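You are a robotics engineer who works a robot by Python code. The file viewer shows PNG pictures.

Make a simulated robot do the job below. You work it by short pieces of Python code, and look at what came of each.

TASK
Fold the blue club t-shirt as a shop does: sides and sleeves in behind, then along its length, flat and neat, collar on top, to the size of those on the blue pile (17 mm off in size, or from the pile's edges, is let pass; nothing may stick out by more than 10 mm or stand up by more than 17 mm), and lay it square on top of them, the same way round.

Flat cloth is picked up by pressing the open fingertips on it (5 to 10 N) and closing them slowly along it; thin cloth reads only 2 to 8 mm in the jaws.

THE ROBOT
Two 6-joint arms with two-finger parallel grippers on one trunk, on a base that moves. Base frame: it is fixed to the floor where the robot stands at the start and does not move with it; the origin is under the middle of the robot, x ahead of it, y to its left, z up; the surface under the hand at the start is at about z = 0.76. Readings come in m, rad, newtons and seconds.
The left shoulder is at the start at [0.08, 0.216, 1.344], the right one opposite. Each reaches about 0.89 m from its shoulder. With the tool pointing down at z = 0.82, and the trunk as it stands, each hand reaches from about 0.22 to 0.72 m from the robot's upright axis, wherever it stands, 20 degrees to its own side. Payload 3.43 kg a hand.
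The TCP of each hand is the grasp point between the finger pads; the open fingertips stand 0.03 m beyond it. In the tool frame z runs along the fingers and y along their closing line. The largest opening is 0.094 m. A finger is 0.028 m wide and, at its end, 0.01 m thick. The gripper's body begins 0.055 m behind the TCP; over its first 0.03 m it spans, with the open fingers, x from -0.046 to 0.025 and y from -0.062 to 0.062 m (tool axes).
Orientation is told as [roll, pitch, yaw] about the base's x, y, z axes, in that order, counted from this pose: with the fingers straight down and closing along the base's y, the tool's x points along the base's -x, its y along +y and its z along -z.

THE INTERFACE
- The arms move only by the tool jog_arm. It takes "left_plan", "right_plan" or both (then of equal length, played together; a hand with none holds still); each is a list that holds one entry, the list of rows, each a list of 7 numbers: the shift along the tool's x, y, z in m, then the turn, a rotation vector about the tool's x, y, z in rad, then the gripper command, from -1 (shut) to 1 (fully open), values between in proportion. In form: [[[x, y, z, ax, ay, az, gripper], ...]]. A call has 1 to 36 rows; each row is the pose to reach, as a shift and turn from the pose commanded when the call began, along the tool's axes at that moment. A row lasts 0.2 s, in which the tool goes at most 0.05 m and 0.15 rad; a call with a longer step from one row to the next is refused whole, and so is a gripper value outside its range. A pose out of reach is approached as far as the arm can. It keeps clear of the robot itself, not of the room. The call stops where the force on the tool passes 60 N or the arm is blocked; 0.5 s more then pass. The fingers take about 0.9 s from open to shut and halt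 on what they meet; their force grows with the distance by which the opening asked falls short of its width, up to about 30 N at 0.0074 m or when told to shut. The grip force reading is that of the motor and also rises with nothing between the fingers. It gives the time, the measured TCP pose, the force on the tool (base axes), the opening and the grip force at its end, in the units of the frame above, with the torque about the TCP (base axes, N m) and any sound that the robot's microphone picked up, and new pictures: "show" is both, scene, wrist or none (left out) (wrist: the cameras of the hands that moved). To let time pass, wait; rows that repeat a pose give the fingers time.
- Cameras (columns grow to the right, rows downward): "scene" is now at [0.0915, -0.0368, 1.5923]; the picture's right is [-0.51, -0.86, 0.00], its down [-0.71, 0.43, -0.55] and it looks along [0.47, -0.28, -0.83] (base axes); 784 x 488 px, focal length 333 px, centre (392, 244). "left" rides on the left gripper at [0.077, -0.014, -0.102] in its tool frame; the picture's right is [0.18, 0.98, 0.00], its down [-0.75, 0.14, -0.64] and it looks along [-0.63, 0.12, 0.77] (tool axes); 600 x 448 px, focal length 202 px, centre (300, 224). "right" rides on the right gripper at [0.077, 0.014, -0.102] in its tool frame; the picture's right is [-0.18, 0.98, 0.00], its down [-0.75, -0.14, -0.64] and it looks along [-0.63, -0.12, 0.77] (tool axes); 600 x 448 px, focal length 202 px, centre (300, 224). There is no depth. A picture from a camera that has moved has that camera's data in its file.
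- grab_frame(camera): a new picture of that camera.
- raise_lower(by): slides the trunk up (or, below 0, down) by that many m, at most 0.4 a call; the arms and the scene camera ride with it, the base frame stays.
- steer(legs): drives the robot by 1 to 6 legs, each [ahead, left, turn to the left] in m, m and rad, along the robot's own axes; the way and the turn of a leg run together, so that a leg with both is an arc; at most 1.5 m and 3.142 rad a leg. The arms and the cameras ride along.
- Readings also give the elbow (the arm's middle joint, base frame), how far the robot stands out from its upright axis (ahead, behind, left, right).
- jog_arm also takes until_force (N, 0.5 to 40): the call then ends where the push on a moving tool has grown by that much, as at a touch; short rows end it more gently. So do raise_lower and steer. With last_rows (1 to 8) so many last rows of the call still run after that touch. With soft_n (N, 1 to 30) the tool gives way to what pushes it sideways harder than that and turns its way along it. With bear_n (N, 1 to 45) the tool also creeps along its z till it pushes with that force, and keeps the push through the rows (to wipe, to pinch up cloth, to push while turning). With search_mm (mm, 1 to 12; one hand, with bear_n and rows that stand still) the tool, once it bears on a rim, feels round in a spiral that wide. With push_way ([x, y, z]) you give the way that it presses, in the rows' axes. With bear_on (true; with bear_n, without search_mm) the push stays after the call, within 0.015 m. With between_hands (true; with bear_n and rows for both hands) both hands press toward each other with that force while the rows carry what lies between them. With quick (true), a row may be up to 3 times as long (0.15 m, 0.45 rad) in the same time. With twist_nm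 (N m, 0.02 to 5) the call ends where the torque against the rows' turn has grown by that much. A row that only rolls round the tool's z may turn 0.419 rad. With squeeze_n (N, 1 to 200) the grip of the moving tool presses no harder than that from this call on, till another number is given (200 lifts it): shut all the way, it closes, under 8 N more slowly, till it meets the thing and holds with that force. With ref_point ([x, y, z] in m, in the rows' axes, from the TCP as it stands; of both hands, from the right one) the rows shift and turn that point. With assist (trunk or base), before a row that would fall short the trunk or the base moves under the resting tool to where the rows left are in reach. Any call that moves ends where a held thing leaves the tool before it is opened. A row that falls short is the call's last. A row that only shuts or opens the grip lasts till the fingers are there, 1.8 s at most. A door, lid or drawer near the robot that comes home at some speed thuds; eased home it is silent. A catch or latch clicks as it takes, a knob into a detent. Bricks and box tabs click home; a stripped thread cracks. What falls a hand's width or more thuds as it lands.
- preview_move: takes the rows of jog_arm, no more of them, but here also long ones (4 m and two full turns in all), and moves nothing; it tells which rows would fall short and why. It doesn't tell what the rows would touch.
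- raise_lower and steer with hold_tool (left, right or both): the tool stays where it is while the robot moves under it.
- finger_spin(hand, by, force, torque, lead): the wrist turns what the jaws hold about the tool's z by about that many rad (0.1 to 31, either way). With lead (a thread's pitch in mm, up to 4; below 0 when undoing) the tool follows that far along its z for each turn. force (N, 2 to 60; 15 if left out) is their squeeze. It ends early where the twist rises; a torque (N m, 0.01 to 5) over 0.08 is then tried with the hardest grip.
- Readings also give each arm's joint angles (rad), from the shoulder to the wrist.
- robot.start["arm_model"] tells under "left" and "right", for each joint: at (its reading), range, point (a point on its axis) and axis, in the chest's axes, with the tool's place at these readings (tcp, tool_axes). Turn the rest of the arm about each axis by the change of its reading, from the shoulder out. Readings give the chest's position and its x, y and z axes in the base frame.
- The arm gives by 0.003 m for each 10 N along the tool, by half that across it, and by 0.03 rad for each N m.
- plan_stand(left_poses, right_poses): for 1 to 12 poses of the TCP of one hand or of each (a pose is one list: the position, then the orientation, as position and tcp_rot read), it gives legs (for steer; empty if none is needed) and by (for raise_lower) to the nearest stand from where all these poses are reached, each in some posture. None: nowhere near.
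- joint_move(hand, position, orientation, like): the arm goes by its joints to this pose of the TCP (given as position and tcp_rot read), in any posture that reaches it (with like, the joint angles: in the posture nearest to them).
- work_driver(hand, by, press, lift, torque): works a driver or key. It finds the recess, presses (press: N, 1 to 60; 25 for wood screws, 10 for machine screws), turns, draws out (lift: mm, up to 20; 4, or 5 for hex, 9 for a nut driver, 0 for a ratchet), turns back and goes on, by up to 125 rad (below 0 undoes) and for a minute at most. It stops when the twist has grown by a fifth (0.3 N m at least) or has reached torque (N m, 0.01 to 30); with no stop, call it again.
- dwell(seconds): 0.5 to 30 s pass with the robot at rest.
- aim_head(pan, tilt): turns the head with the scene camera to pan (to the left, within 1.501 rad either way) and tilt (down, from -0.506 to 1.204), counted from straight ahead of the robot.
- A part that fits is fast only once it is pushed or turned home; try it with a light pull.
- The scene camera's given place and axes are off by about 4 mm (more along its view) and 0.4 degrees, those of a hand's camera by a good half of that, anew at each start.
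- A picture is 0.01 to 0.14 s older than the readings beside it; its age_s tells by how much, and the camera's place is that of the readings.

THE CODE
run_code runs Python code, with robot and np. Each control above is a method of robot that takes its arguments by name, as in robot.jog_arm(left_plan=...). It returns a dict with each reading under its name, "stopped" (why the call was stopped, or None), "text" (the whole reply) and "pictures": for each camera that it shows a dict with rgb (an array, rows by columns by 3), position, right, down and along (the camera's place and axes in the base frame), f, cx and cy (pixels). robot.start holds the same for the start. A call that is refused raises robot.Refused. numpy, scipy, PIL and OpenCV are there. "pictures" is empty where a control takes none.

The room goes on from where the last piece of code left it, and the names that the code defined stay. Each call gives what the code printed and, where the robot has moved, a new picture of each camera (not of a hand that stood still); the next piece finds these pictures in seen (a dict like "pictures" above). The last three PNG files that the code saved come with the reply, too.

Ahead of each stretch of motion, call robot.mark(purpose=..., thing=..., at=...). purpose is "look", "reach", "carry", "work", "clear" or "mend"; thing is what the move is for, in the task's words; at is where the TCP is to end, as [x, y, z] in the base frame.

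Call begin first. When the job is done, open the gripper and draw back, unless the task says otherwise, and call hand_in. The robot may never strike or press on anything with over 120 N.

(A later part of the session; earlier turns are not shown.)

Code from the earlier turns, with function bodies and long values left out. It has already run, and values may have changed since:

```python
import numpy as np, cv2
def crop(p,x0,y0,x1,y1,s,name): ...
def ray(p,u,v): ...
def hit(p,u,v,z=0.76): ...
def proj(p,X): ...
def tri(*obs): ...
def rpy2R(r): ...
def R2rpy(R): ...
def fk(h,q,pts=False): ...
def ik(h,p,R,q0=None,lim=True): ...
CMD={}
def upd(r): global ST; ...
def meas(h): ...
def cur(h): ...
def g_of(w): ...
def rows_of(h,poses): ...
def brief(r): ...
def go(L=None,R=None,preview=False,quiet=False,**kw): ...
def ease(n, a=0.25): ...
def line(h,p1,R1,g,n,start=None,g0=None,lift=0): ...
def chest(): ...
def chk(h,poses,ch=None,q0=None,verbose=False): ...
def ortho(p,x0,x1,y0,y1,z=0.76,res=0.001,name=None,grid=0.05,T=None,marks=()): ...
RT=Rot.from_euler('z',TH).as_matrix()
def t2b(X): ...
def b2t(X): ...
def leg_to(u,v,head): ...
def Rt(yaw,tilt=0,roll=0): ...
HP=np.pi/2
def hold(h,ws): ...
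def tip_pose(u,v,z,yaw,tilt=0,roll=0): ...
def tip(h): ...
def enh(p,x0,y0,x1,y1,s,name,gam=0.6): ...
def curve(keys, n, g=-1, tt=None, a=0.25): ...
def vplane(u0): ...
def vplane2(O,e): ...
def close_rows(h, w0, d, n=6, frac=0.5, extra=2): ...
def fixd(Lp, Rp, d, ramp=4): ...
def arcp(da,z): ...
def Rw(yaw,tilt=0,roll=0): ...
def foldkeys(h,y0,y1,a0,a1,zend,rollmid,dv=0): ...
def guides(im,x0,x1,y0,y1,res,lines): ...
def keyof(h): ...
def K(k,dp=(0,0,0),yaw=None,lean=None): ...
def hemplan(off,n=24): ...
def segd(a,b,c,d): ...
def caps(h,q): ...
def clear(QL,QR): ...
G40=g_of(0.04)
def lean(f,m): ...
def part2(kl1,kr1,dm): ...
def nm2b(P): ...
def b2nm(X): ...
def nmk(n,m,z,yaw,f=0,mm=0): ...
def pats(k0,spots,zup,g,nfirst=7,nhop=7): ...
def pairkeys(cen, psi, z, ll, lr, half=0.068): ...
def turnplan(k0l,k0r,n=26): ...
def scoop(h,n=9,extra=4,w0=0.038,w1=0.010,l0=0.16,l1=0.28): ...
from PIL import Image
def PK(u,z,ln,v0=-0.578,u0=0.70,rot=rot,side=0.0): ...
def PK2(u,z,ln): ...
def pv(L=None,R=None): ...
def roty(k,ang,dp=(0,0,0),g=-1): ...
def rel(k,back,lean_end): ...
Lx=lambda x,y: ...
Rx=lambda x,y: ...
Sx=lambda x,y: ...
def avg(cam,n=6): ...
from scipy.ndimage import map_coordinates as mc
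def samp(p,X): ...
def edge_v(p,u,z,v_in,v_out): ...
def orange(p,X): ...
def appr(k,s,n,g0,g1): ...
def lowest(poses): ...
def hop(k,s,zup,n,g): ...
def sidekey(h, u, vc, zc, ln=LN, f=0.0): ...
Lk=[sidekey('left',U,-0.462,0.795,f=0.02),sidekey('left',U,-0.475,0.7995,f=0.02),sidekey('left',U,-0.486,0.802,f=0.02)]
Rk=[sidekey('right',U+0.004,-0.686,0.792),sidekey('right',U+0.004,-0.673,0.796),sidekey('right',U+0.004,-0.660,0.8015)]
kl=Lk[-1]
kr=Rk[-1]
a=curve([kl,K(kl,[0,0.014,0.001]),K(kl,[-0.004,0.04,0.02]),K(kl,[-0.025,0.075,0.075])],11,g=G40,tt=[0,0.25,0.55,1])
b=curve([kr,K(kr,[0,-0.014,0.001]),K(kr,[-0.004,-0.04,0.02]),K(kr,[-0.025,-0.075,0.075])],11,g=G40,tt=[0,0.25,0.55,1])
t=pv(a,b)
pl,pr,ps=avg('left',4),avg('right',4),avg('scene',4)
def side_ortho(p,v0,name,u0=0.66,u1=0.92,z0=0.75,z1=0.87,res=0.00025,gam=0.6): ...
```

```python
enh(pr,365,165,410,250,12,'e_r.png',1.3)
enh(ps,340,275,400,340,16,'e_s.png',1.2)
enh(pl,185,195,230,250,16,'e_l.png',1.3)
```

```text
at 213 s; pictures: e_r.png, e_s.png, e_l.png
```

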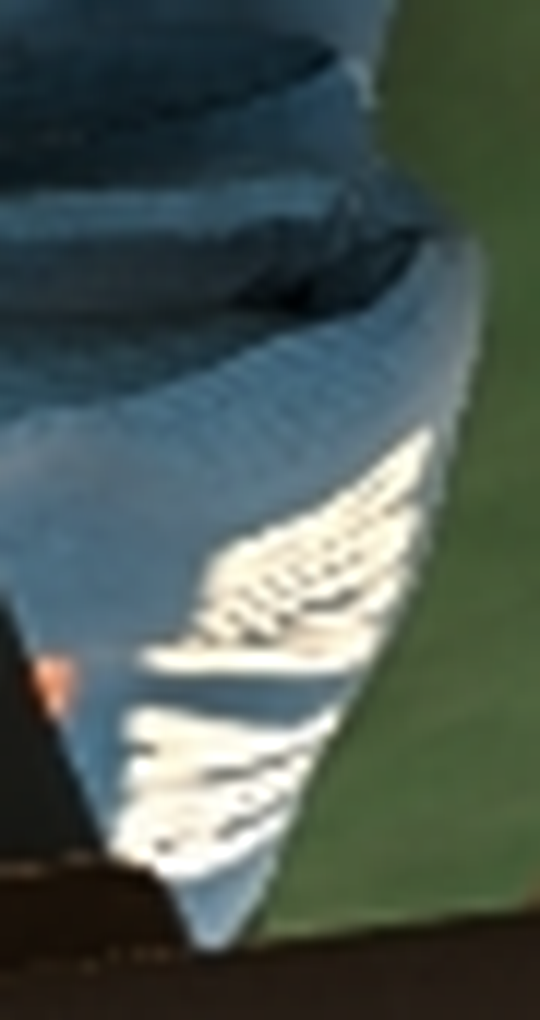

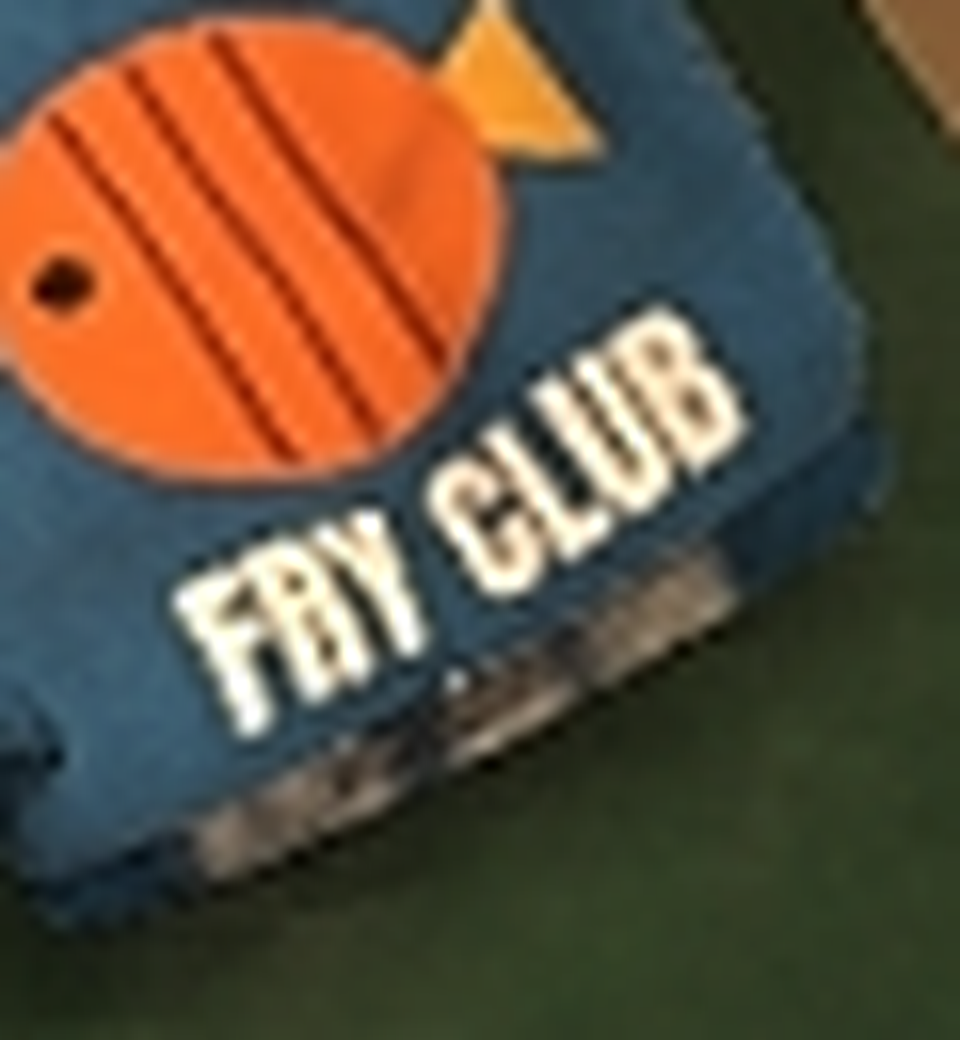

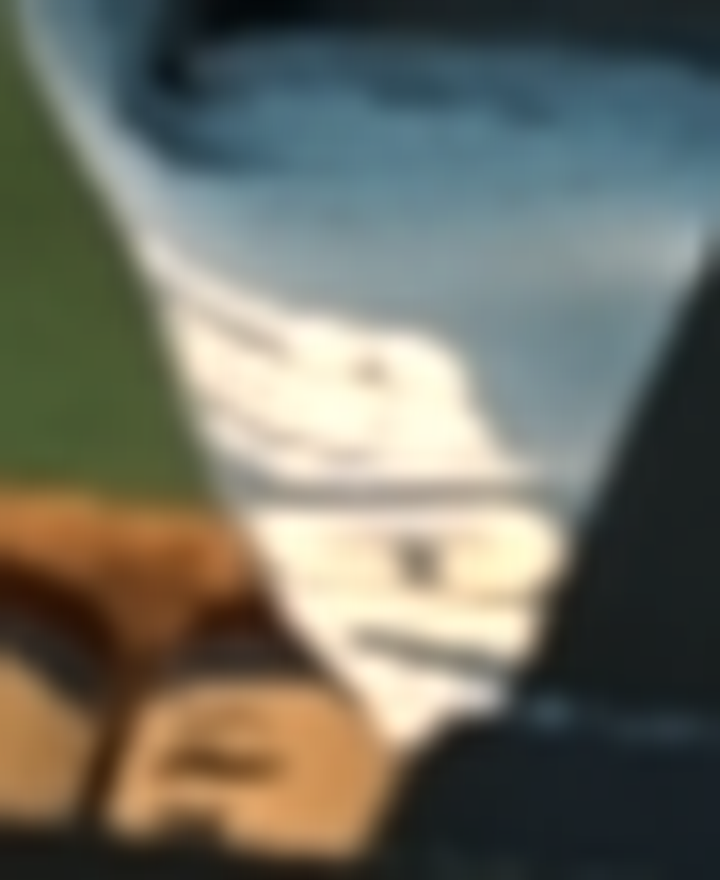

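```python
Rx=lambda x,y:(pr,365+x/12-0.5,165+y/12-0.5)
Sx=lambda x,y:(ps,340+x/16-0.5,275+y/16-0.5+0.7)
Lx=lambda x,y:(pl,185+x/16-0.5,195+y/16-0.5)
pts={'B top':[Rx(212,552),Sx(668,305)],'B bot':[Rx(432,428),Sx(748,425)],'C top':[Rx(138,662),Sx(425,475)],'Y top':[Rx(128,710),Sx(380,512)],'Y top L':[Lx(525,478),Sx(380,512)],
'F top':[Lx(450,335),Sx(170,590)],'F top R':[Rx(108,858),Sx(170,590)],'F bot':[Lx(145,240),Sx(242,740)],'C bot':[Rx(365,665),Sx(500,598)]}
for k,o in pts.items():
    X,e=tri(*o);print(k,np.round(b2t(X),3),[x.tolist() for x in e])
```

```text
B top [ 0.709 -0.634  0.831] [[0.8, -0.5], [-0.3, -0.2]]
B bot [ 0.685 -0.637  0.821] [[0.2, -0.1], [-0.1, -0.0]]
C top [ 0.707 -0.585  0.817] [[-0.2, 0.1], [0.1, 0.1]]
Y top [ 0.706 -0.575  0.817] [[0.4, -0.3], [-0.2, -0.2]]
Y top L [ 0.702 -0.574  0.82 ] [[1.0, 0.8], [0.0, 0.7]]
F top [ 0.704 -0.535  0.828] [[1.6, 1.3], [-0.0, 1.0]]
F top R [ 0.707 -0.538  0.823] [[-1.0, 0.7], [0.6, 0.5]]
F bot [ 0.678 -0.534  0.823] [[0.9, 0.8], [-0.1, 0.6]]
C bot [ 0.68  -0.585  0.821] [[0.2, -0.2], [-0.1, -0.1]]
at 213 s; pictures: none, as the robot has not moved
```

```python
robot.mark(purpose="work",thing="folded blue club t-shirt: pat its right edge flat",at=[float(x) for x in t2b([0.838,-0.668,0.837])])
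CMD.clear()
kr=keyof('right')
p1=np.array([0.838,-0.661,0.8082,HP+0.01,0.0,0.25]);p2=np.array([0.738,-0.650,0.8095,HP+0.01,0.0,0.12])
G32=g_of(0.032)
b=curve([kr,K(p1,[-0.006,-0.022,0.055]),K(p1,[0,-0.005,0.030]),p1],13,g=[G40,G32,G32,G32],tt=[0,0.45,0.66,1])
b+=[b[-1]]*2
r=go(None,b,show='none')
print(keyof('right'))
```

```text
t 216.6 stopped: None
left [0.7073, -0.5333, 0.8999] [0.012, -0.347, -1.74] F [-0.1, 0.5, -0.8] gap 0.0399 gf 0.1
right [0.695, -0.8177, 0.8389] [-0.007, -0.251, 1.387] F [1.8, -0.9, 4.9] gap 0.0319 gf 0.0
right joints allow a turn about the tool's z of: [4.712, -1.222] | robot x, y, heading: [0.177, -0.4592, -0.191] | chest position: [0.1739, -0.4607, 1.4345] | stops so far: 1
[ 0.83907569 -0.66176153  0.80984078  1.57911686  0.00476369  0.25105034]
at 217 s; pictures: scene, right
```

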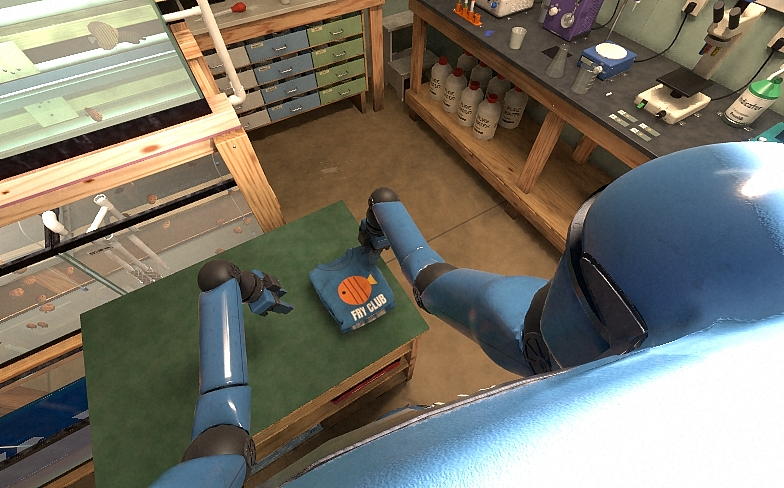

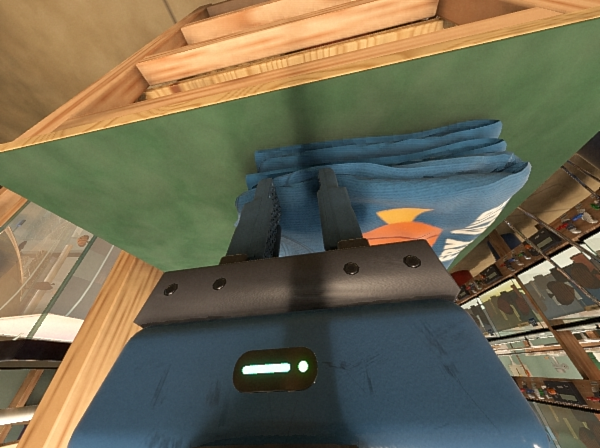

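```python
CMD['right']=tip_pose(*p1)
b=hop(p1,p2,0.852,11,G32)
r=go(None,b,show='none')
robot.mark(purpose="clear",thing="folded blue club t-shirt",at=[float(x) for x in t2b([0.76,-0.77,0.92])])
CMD['right']=tip_pose(*p2)
eR=np.array([0.765,-0.76,0.895,HP+0.01,0.0,0.2])
b=curve([p2,K(p2,[0,-0.003,0.035]),eR],11,g=[G32,G32,1.0],tt=[0,0.33,1])
r=go(None,b,show='both')
print(keyof('right'))
pl,pr,ps=avg('left',4),avg('right',4),avg('scene',4)
for p in (pl,pr,ps): print(np.round(b2t(p['position']),3))
for u in np.arange(0.70,0.895,0.02):
    print(round(u,2),'L',round(edge_v(ps,u,0.805,-0.51,-0.46)+0.004,4),'R',round(edge_v(ps,u,0.812,-0.65,-0.695)+0.004,4))
ortho(ps,0.64,0.94,-0.72,-0.42,z=0.818,res=0.0004,T=t2b,name='o_s.png',grid=0.02)
side_ortho(pr,-0.666,'s_r.png')
```

```text
t 221.3 stopped: None
left [0.707, -0.5332, 0.9001] [0.014, -0.347, -1.74] F [0.4, 0.6, -1.7] gap 0.0399 gf 0.1
right [0.5995, -0.7835, 0.8413] [-0.005, -0.124, 1.386] F [-0.7, 0.3, 6.4] gap 0.0319 gf 0.0
right joints allow a turn about the tool's z of: [4.538, -1.222] | robot x, y, heading: [0.177, -0.4592, -0.191] | chest position: [0.1734, -0.4605, 1.4345] | stops so far: 1
t 224.0 stopped: None
left [0.7075, -0.5335, 0.8998] [0.012, -0.347, -1.74] F [0.2, 0.6, -1.7] gap 0.0399 gf 0.0
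right [0.604, -0.8992, 0.9246] [-0.007, -0.199, 1.386] F [1.0, 1.2, 1.3] gap 0.0935 gf 0.0
right joints allow a turn about the tool's z of: [4.887, -1.047] | robot x, y, heading: [0.177, -0.4592, -0.191] | chest position: [0.1743, -0.4611, 1.4345] | stops so far: 1
[ 0.76541722 -0.76072307  0.89519278  1.57830119  0.00541369  0.19904784]
[ 0.779 -0.282  0.97 ]
[ 0.75  -0.862  1.01 ]
[ 0.351 -0.456  1.683]
0.7 L -0.4891 R -0.6651
0.72 L -0.4866 R -0.6688
0.74 L -0.4832 R -0.6685
0.76 L -0.4816 R -0.6702
0.78 L -0.4785 R -0.6722
0.8 L -0.4782 R -0.6724
0.82 L -0.4776 R -0.6733
0.84 L -0.4772 R -0.6736
0.86 L -0.4782 R -0.673
0.88 L -0.4779 R -0.6696
at 224 s; pictures: scene, right, o_s.png, s_r.png
```

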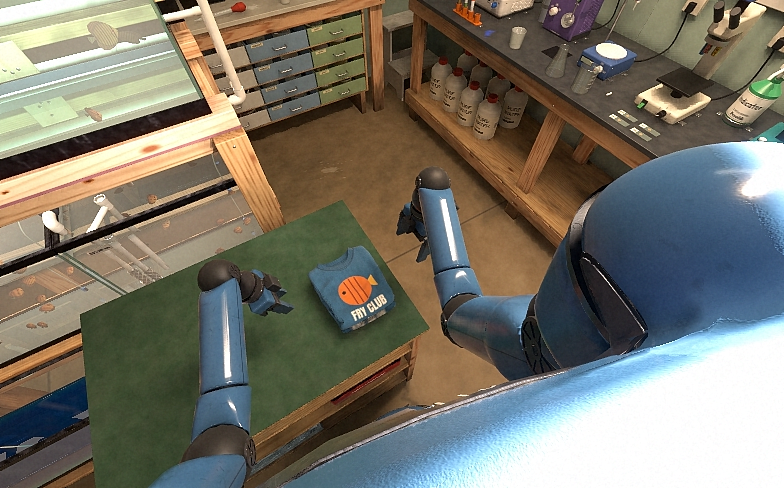

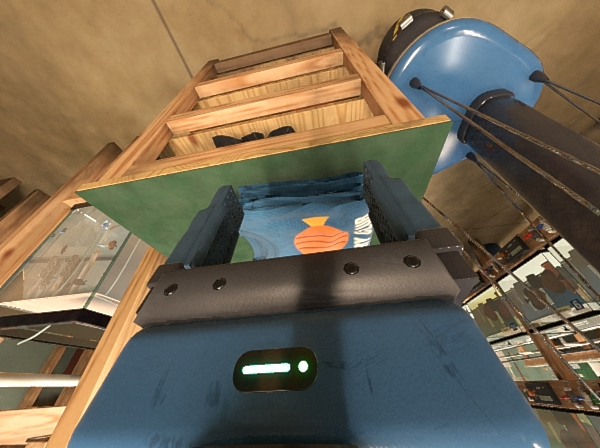

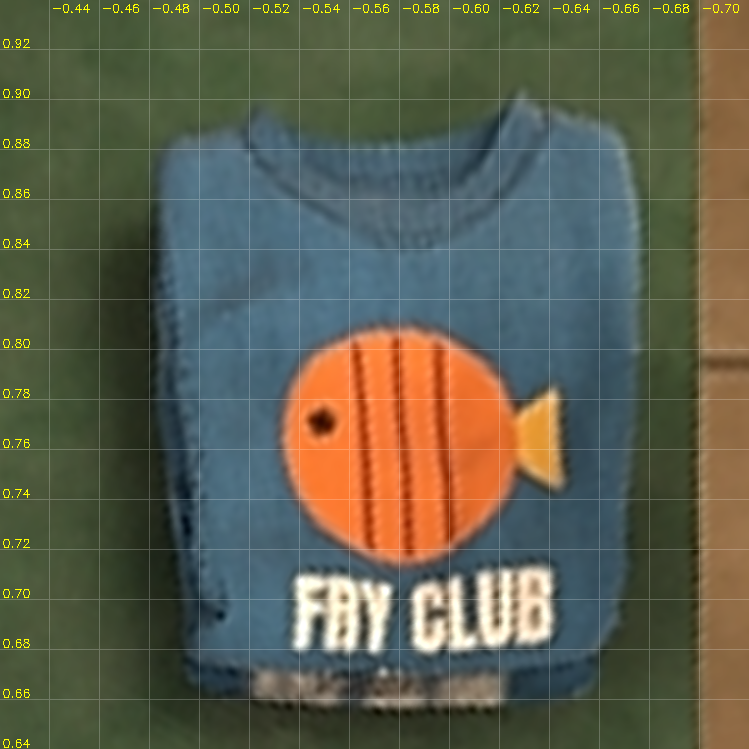

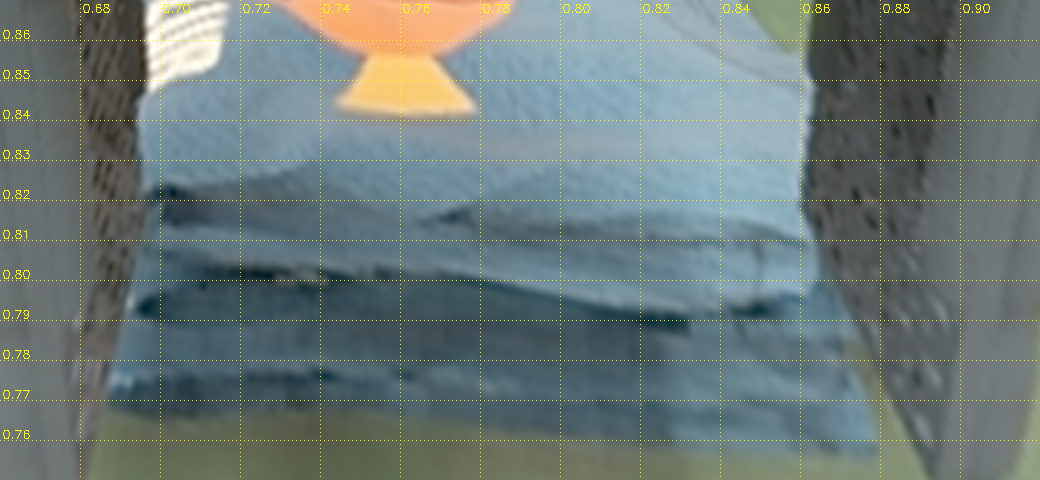

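```python
robot.mark(purpose="work",thing="folded blue club t-shirt: square its sides with the pile",at=[float(x) for x in t2b([0.819,-0.685,0.825])])
CMD.clear()
kl=keyof('left'); kr=keyof('right');G45=g_of(0.045)
U=0.815
Lk=[sidekey('left',U,-0.466,0.7985,f=0.02),sidekey('left',U,-0.483,0.8015,f=0.02)]
Rk=[sidekey('right',U+0.004,-0.686,0.7965),sidekey('right',U+0.004,-0.662,0.8005)]
a=curve([kl,K(Lk[0],[-0.003,0.016,0.018]),Lk[0],Lk[1]],16,g=[G40,G45,G45,G45],tt=[0,0.42,0.66,1])
b=curve([kr,K(Rk[0],[-0.006,-0.016,0.022]),Rk[0],Rk[1]],16,g=[1.0,G45,G45,G45],tt=[0,0.42,0.66,1])
a+=[a[-1]];b+=[b[-1]]
Q1=chk('left',a);Q2=chk('right',b)
t=pv(a,b);print(t)
assert t.startswith('every')
r=go(a,b,show='none')
print(keyof('left'),keyof('right'))
robot.mark(purpose="clear",thing="folded blue club t-shirt",at=[float(x) for x in t2b([0.78,-0.77,0.92])])
kl=Lk[-1];kr=Rk[-1]
eL=np.array([0.785,-0.395,0.895,-HP+0.03,0.02,-0.2]);eR=np.array([0.785,-0.76,0.895,HP+0.01,0.0,0.2])
a=curve([kl,K(kl,[0,0.014,0.001]),K(kl,[-0.004,0.04,0.024]),eL],12,g=[G45,G45,g_of(0.058),1.0],tt=[0,0.23,0.5,1])
b=curve([kr,K(kr,[0,-0.014,0.001]),K(kr,[-0.004,-0.04,0.024]),eR],12,g=[G45,G45,g_of(0.058),1.0],tt=[0,0.23,0.5,1])
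r=go(a,b,show='both')
pl,pr,ps=avg('left',4),avg('right',4),avg('scene',4)
for p in (pl,pr,ps): print(np.round(b2t(p['position']),3))
for u in np.arange(0.70,0.895,0.02):
    print(round(u,2),'L',round(edge_v(ps,u,0.805,-0.51,-0.46)+0.004,4),'R',round(edge_v(ps,u,0.812,-0.65,-0.695)+0.004,4))
ortho(ps,0.64,0.94,-0.72,-0.42,z=0.818,res=0.0004,T=t2b,name='o_s.png',grid=0.02)
side_ortho(pr,-0.666,'s_r.png');side_ortho(pl,-0.484,'s_l.png')
```

```text
left worst 0.0 max dq 0.07 step 0.014 0.001 q end [-0.38  0.51  0.79  0.34 -1.17 -1.28]
right worst 0.0 max dq 0.11 step 0.021 0.035 q end [ 0.25  0.46  0.87  0.34 -1.43 -1.89]
every row is in reach
t 227.7 stopped: None
left [0.7115, -0.6073, 0.8254] [0.012, -0.349, -1.735] F [0.3, 0.1, -0.3] gap 0.0429 gf 0.0
right [0.6717, -0.8297, 0.8234] [-0.003, -0.347, 1.395] F [3.1, 0.0, 1.2] gap 0.0445 gf 0.1
left joints allow a turn about the tool's z of: [1.745, -4.189] | right joints allow a turn about the tool's z of: [4.887, -1.047] | robot x, y, heading: [0.177, -0.4592, -0.191] | chest position: [0.1744, -0.4611, 1.4345] | stops so far: 1
[ 0.81542755 -0.46979921  0.79721058 -1.53988446  0.02229006 -0.34848566] [ 0.81828301 -0.67525804  0.79518821  1.58747421 -0.00290875  0.34700025]
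t 230.6 stopped: None
left [0.6953, -0.5324, 0.9249] [0.012, -0.201, -1.731] F [0.2, -1.2, -0.5] gap 0.092 gf 0.0
right [0.6236, -0.9022, 0.924] [0.0, -0.199, 1.389] F [2.4, 1.4, -1.9] gap 0.0916 gf 0.1
left joints allow a turn about the tool's z of: [1.745, -4.189] | right joints allow a turn about the tool's z of: [4.887, -1.047] | robot x, y, heading: [0.177, -0.4592, -0.191] | chest position: [0.1745, -0.4612, 1.4345] | stops so far: 1
[ 0.766 -0.295  1.01 ]
[ 0.771 -0.862  1.009]
[ 0.351 -0.456  1.683]
0.7 L -0.4879 R -0.6651
0.72 L -0.4857 R -0.6685
0.74 L -0.4826 R -0.6677
0.76 L -0.4813 R -0.6685
0.78 L -0.4782 R -0.671
0.8 L -0.4776 R -0.6724
0.82 L -0.4769 R -0.6727
0.84 L -0.4776 R -0.6724
0.86 L -0.4779 R -0.6733
0.88 L -0.4779 R -0.6691
at 231 s; pictures: scene, right, left, o_s.png, s_r.png, s_l.png
```

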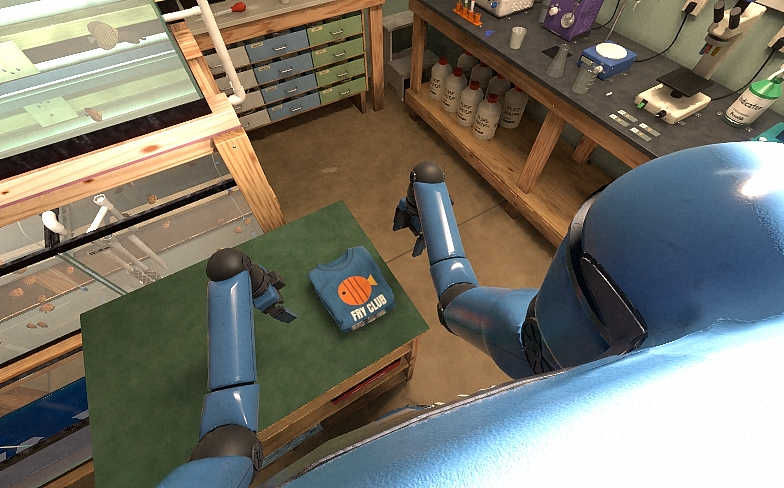

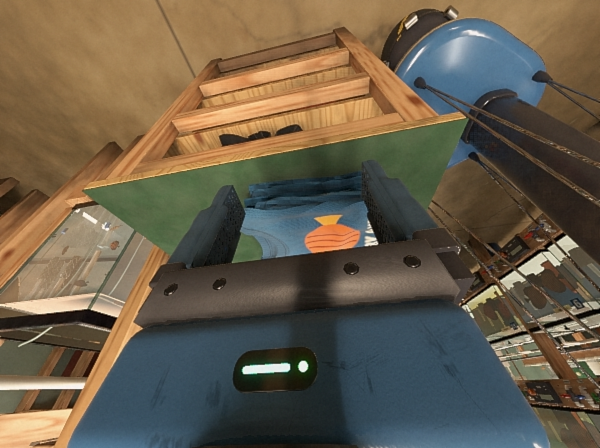

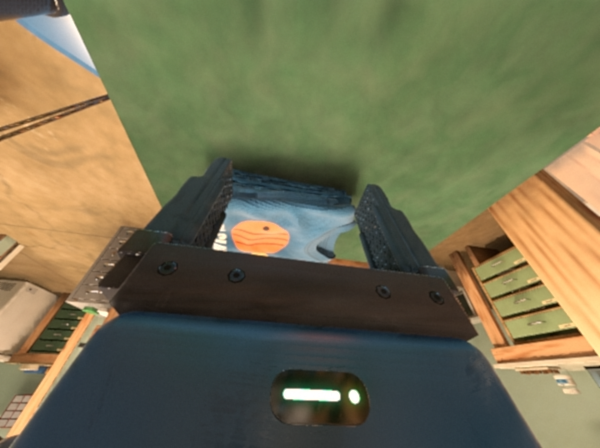

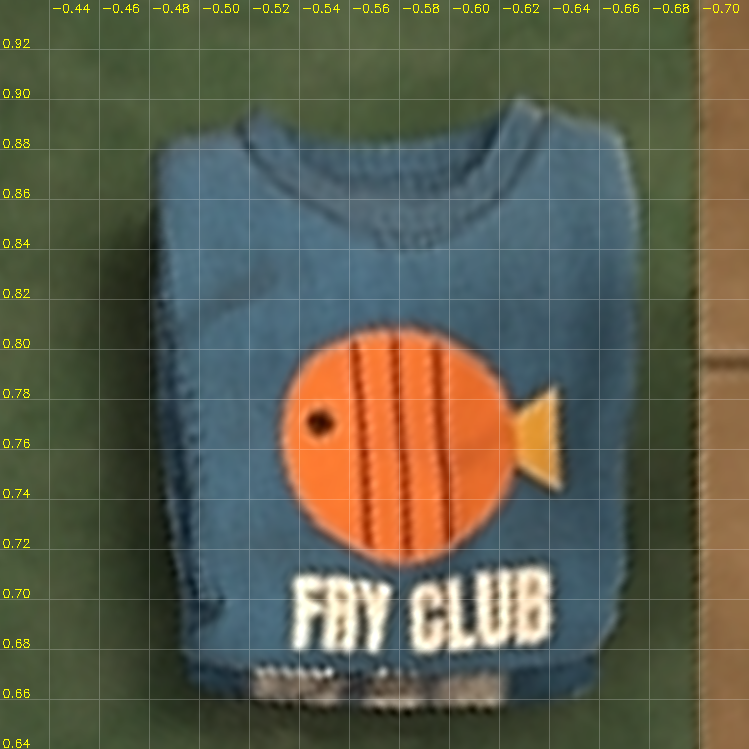

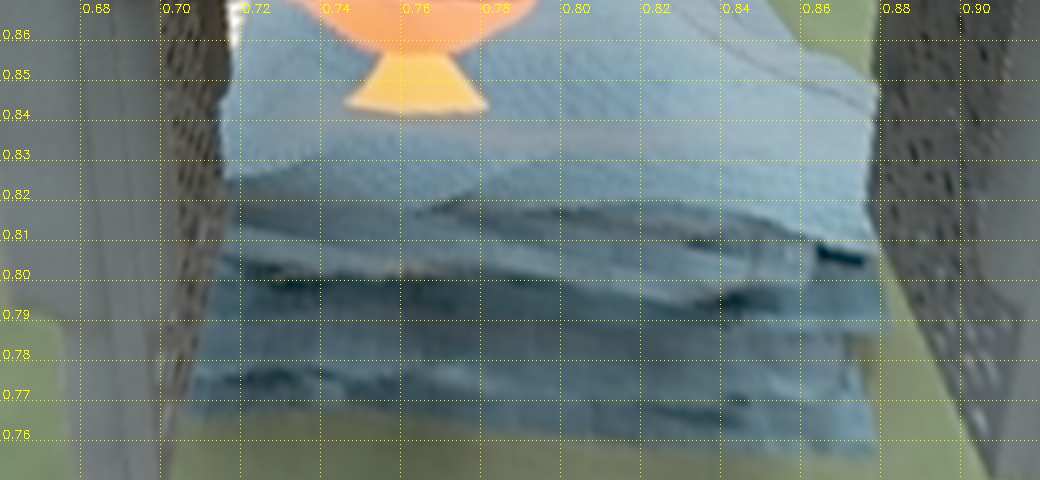

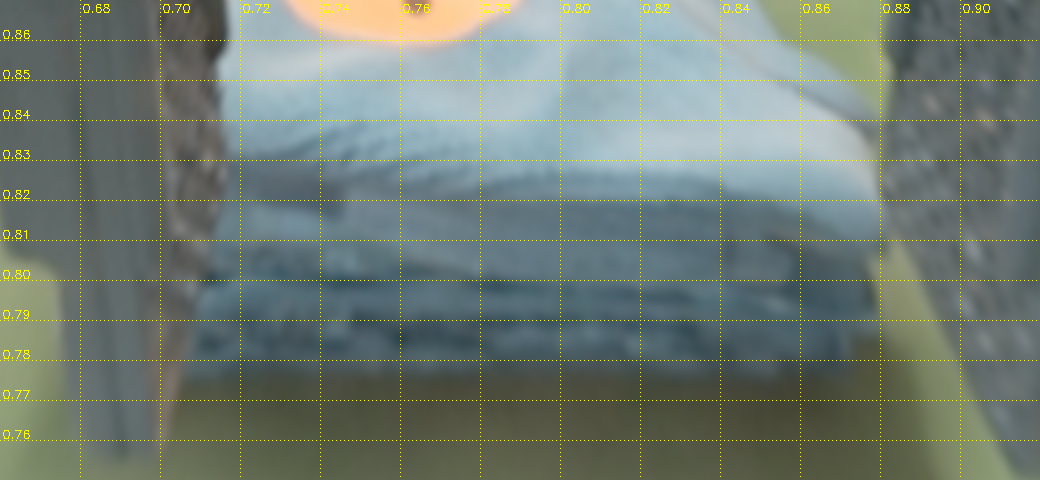

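```python
ortho(pl,0.68,0.92,-0.70,-0.46,z=0.826,res=0.0003,T=t2b,name='o_l.png',grid=0.02)
ortho(pr,0.68,0.92,-0.70,-0.46,z=0.826,res=0.0003,T=t2b,name='o_r.png',grid=0.02)
ortho(ps,0.68,0.92,-0.70,-0.46,z=0.826,res=0.0003,T=t2b,name='o_s.png',grid=0.02)
```

```text
at 231 s; pictures: o_l.png, o_r.png, o_s.png
```

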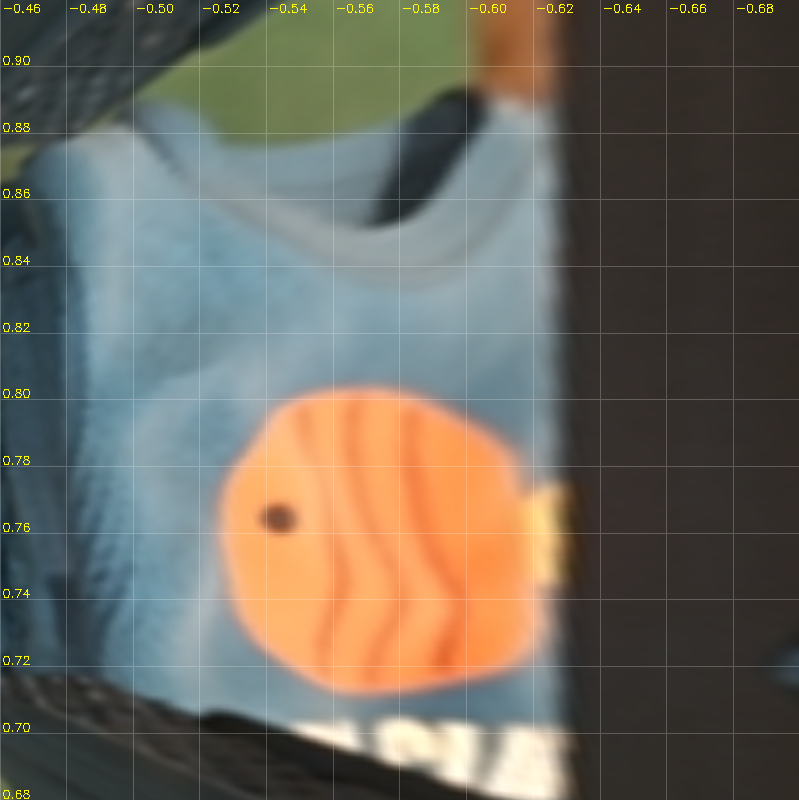

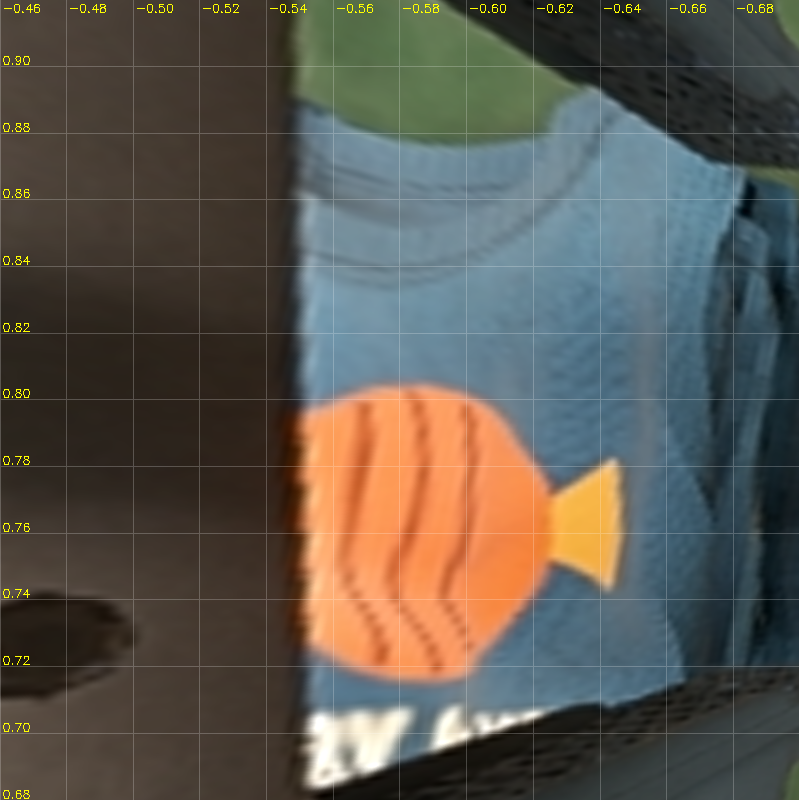

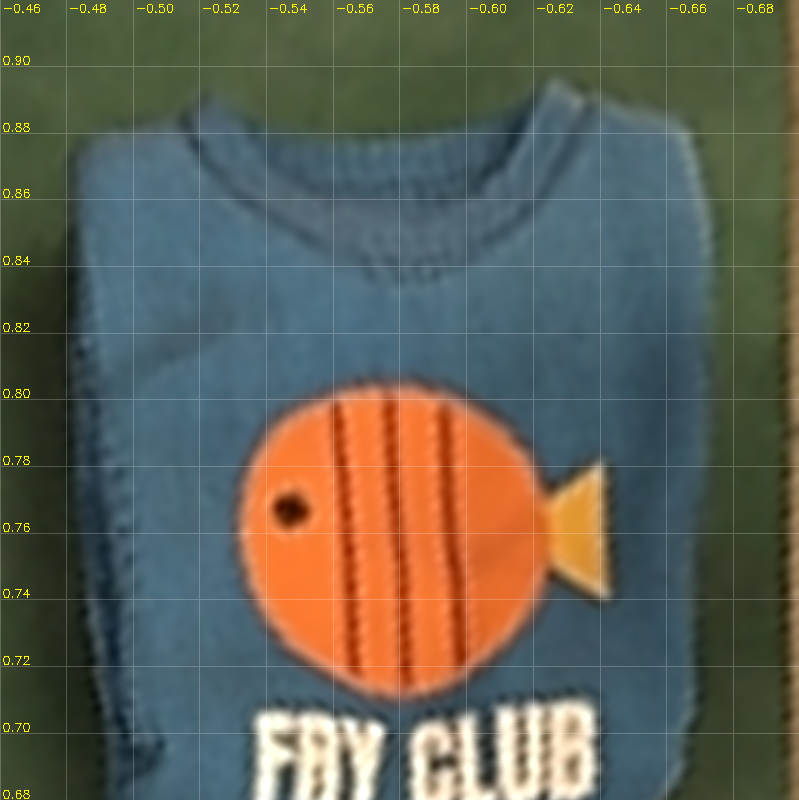

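```python
robot.mark(purpose="clear",thing="folded blue club t-shirt",at=[float(x) for x in t2b([0.72,-0.80,0.98])])
a=curve([eL,K(eL,[-0.06,0.05,0.06])],7,g=1.0);b=curve([eR,K(eR,[-0.06,-0.035,0.06])],7,g=1.0)
t=pv(a,b);print(t)
assert t.startswith('every')
r=go(a,b,show='both')
ps=avg('scene',4)
ortho(ps,0.64,0.94,-0.72,-0.42,z=0.818,res=0.0004,T=t2b,name='o_s.png',grid=0.02)
for u in np.arange(0.70,0.895,0.04):
    print(round(u,2),'L',round(edge_v(ps,u,0.805,-0.51,-0.46)+0.004,4),'R',round(edge_v(ps,u,0.818,-0.65,-0.695)+0.004,4))
```

```text
right hand would fall short: row 6, 7 (row 6: joint 5 at its end (1 is at the shoulder); short by 0.014 m and 0.0 rad; the last pose is in reach with the trunk moved by 0.05 m; with assist the robot looks for a place from which the rows are in reach)
Traceback (most recent call last):
  File "code102", line 4, in <module>
    assert t.startswith('every')
           ~~~~~~~~~~~~^^^^^^^^^
AssertionError
at 231 s; pictures: scene
```

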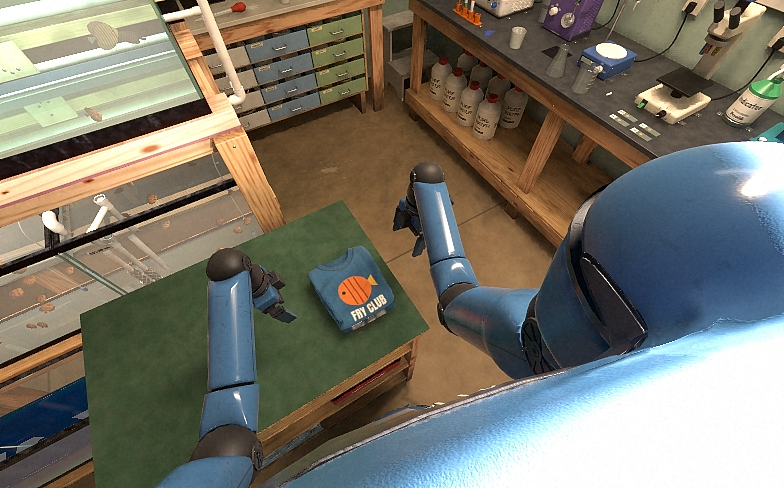

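```python
a=curve([eL,K(eL,[-0.05,0.05,0.06],lean=(0.2,-0.15))],7,g=1.0);b=curve([eR,K(eR,[-0.05,-0.035,0.06],lean=(0.22,0.12))],7,g=1.0)
t=pv(a,b);print(t)
assert t.startswith('every')
r=go(a,b,show='both')
ps=avg('scene',4)
ortho(ps,0.64,0.94,-0.72,-0.42,z=0.818,res=0.0004,T=t2b,name='o_s.png',grid=0.02)
for u in np.arange(0.70,0.895,0.04):
    print(round(u,2),'L',round(edge_v(ps,u,0.805,-0.51,-0.46)+0.004,4),'R',round(edge_v(ps,u,0.818,-0.65,-0.695)+0.004,4))
```

```text
every row is in reach
t 232.4 stopped: None
left [0.6497, -0.4739, 0.9837] [0.195, -0.157, -1.749] F [0.1, 0.1, 0.5] gap 0.092 gf 0.0
right [0.5622, -0.9228, 0.9835] [-0.222, -0.117, 1.407] F [0.7, -0.3, -1.6] gap 0.0916 gf 0.0
left joints allow a turn about the tool's z of: [1.745, -4.189] | right joints allow a turn about the tool's z of: [4.887, -0.873] | robot x, y, heading: [0.177, -0.4592, -0.191] | chest position: [0.1747, -0.4611, 1.4345] | stops so far: 1
0.7 L -0.4879 R -0.6626
0.74 L -0.4829 R -0.6665
0.78 L -0.4782 R -0.6702
0.82 L -0.4772 R -0.6722
0.86 L -0.4769 R -0.6716
at 232 s; pictures: scene, right, left, o_s.png
```

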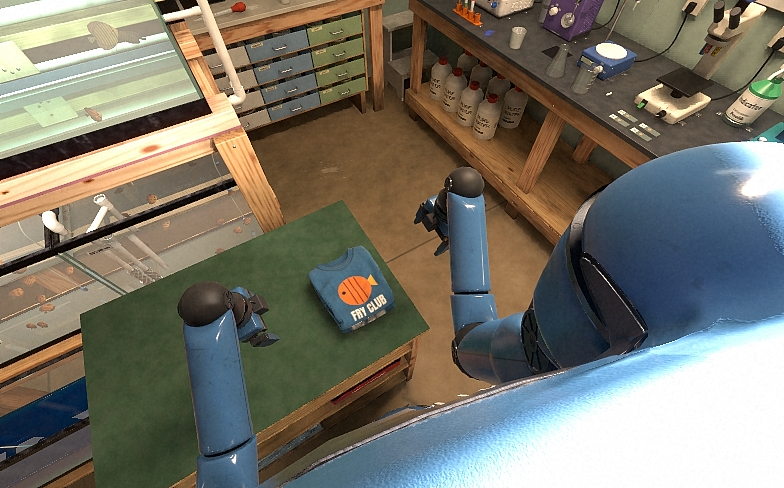

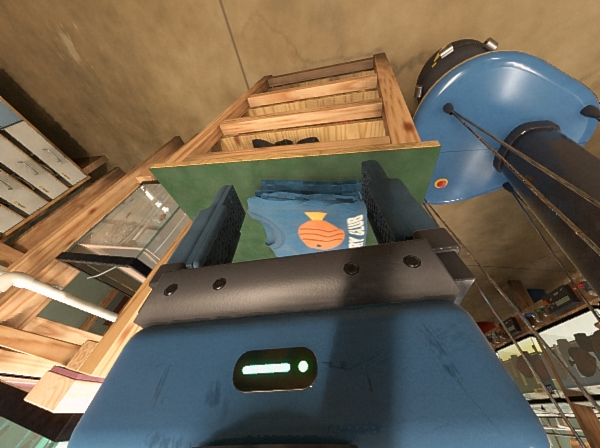

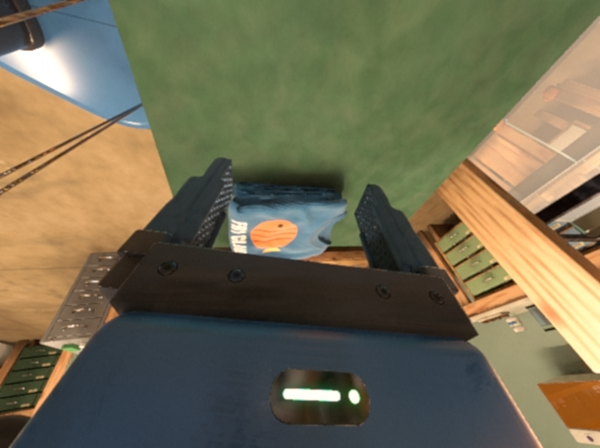

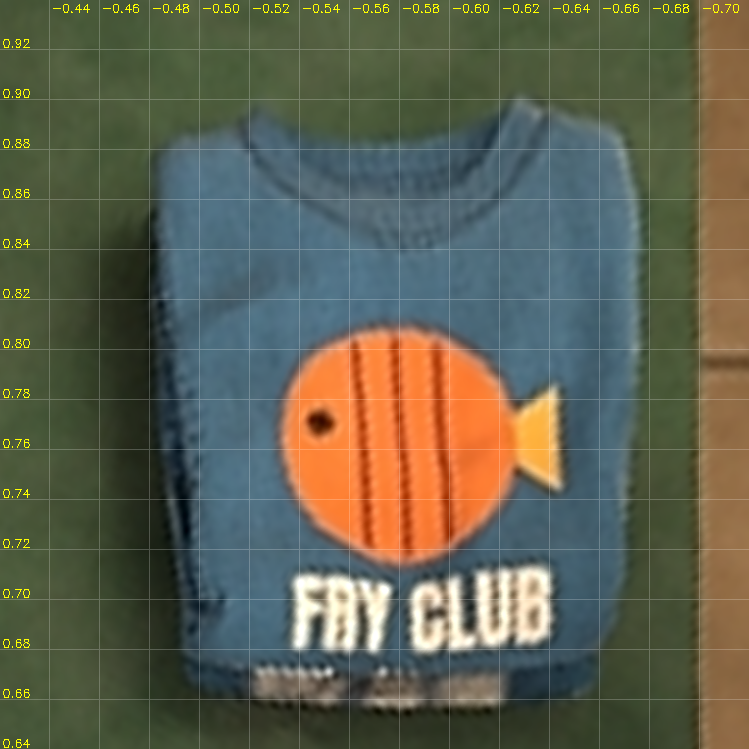

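Request:
hand_in()

```text
Handed in.
```

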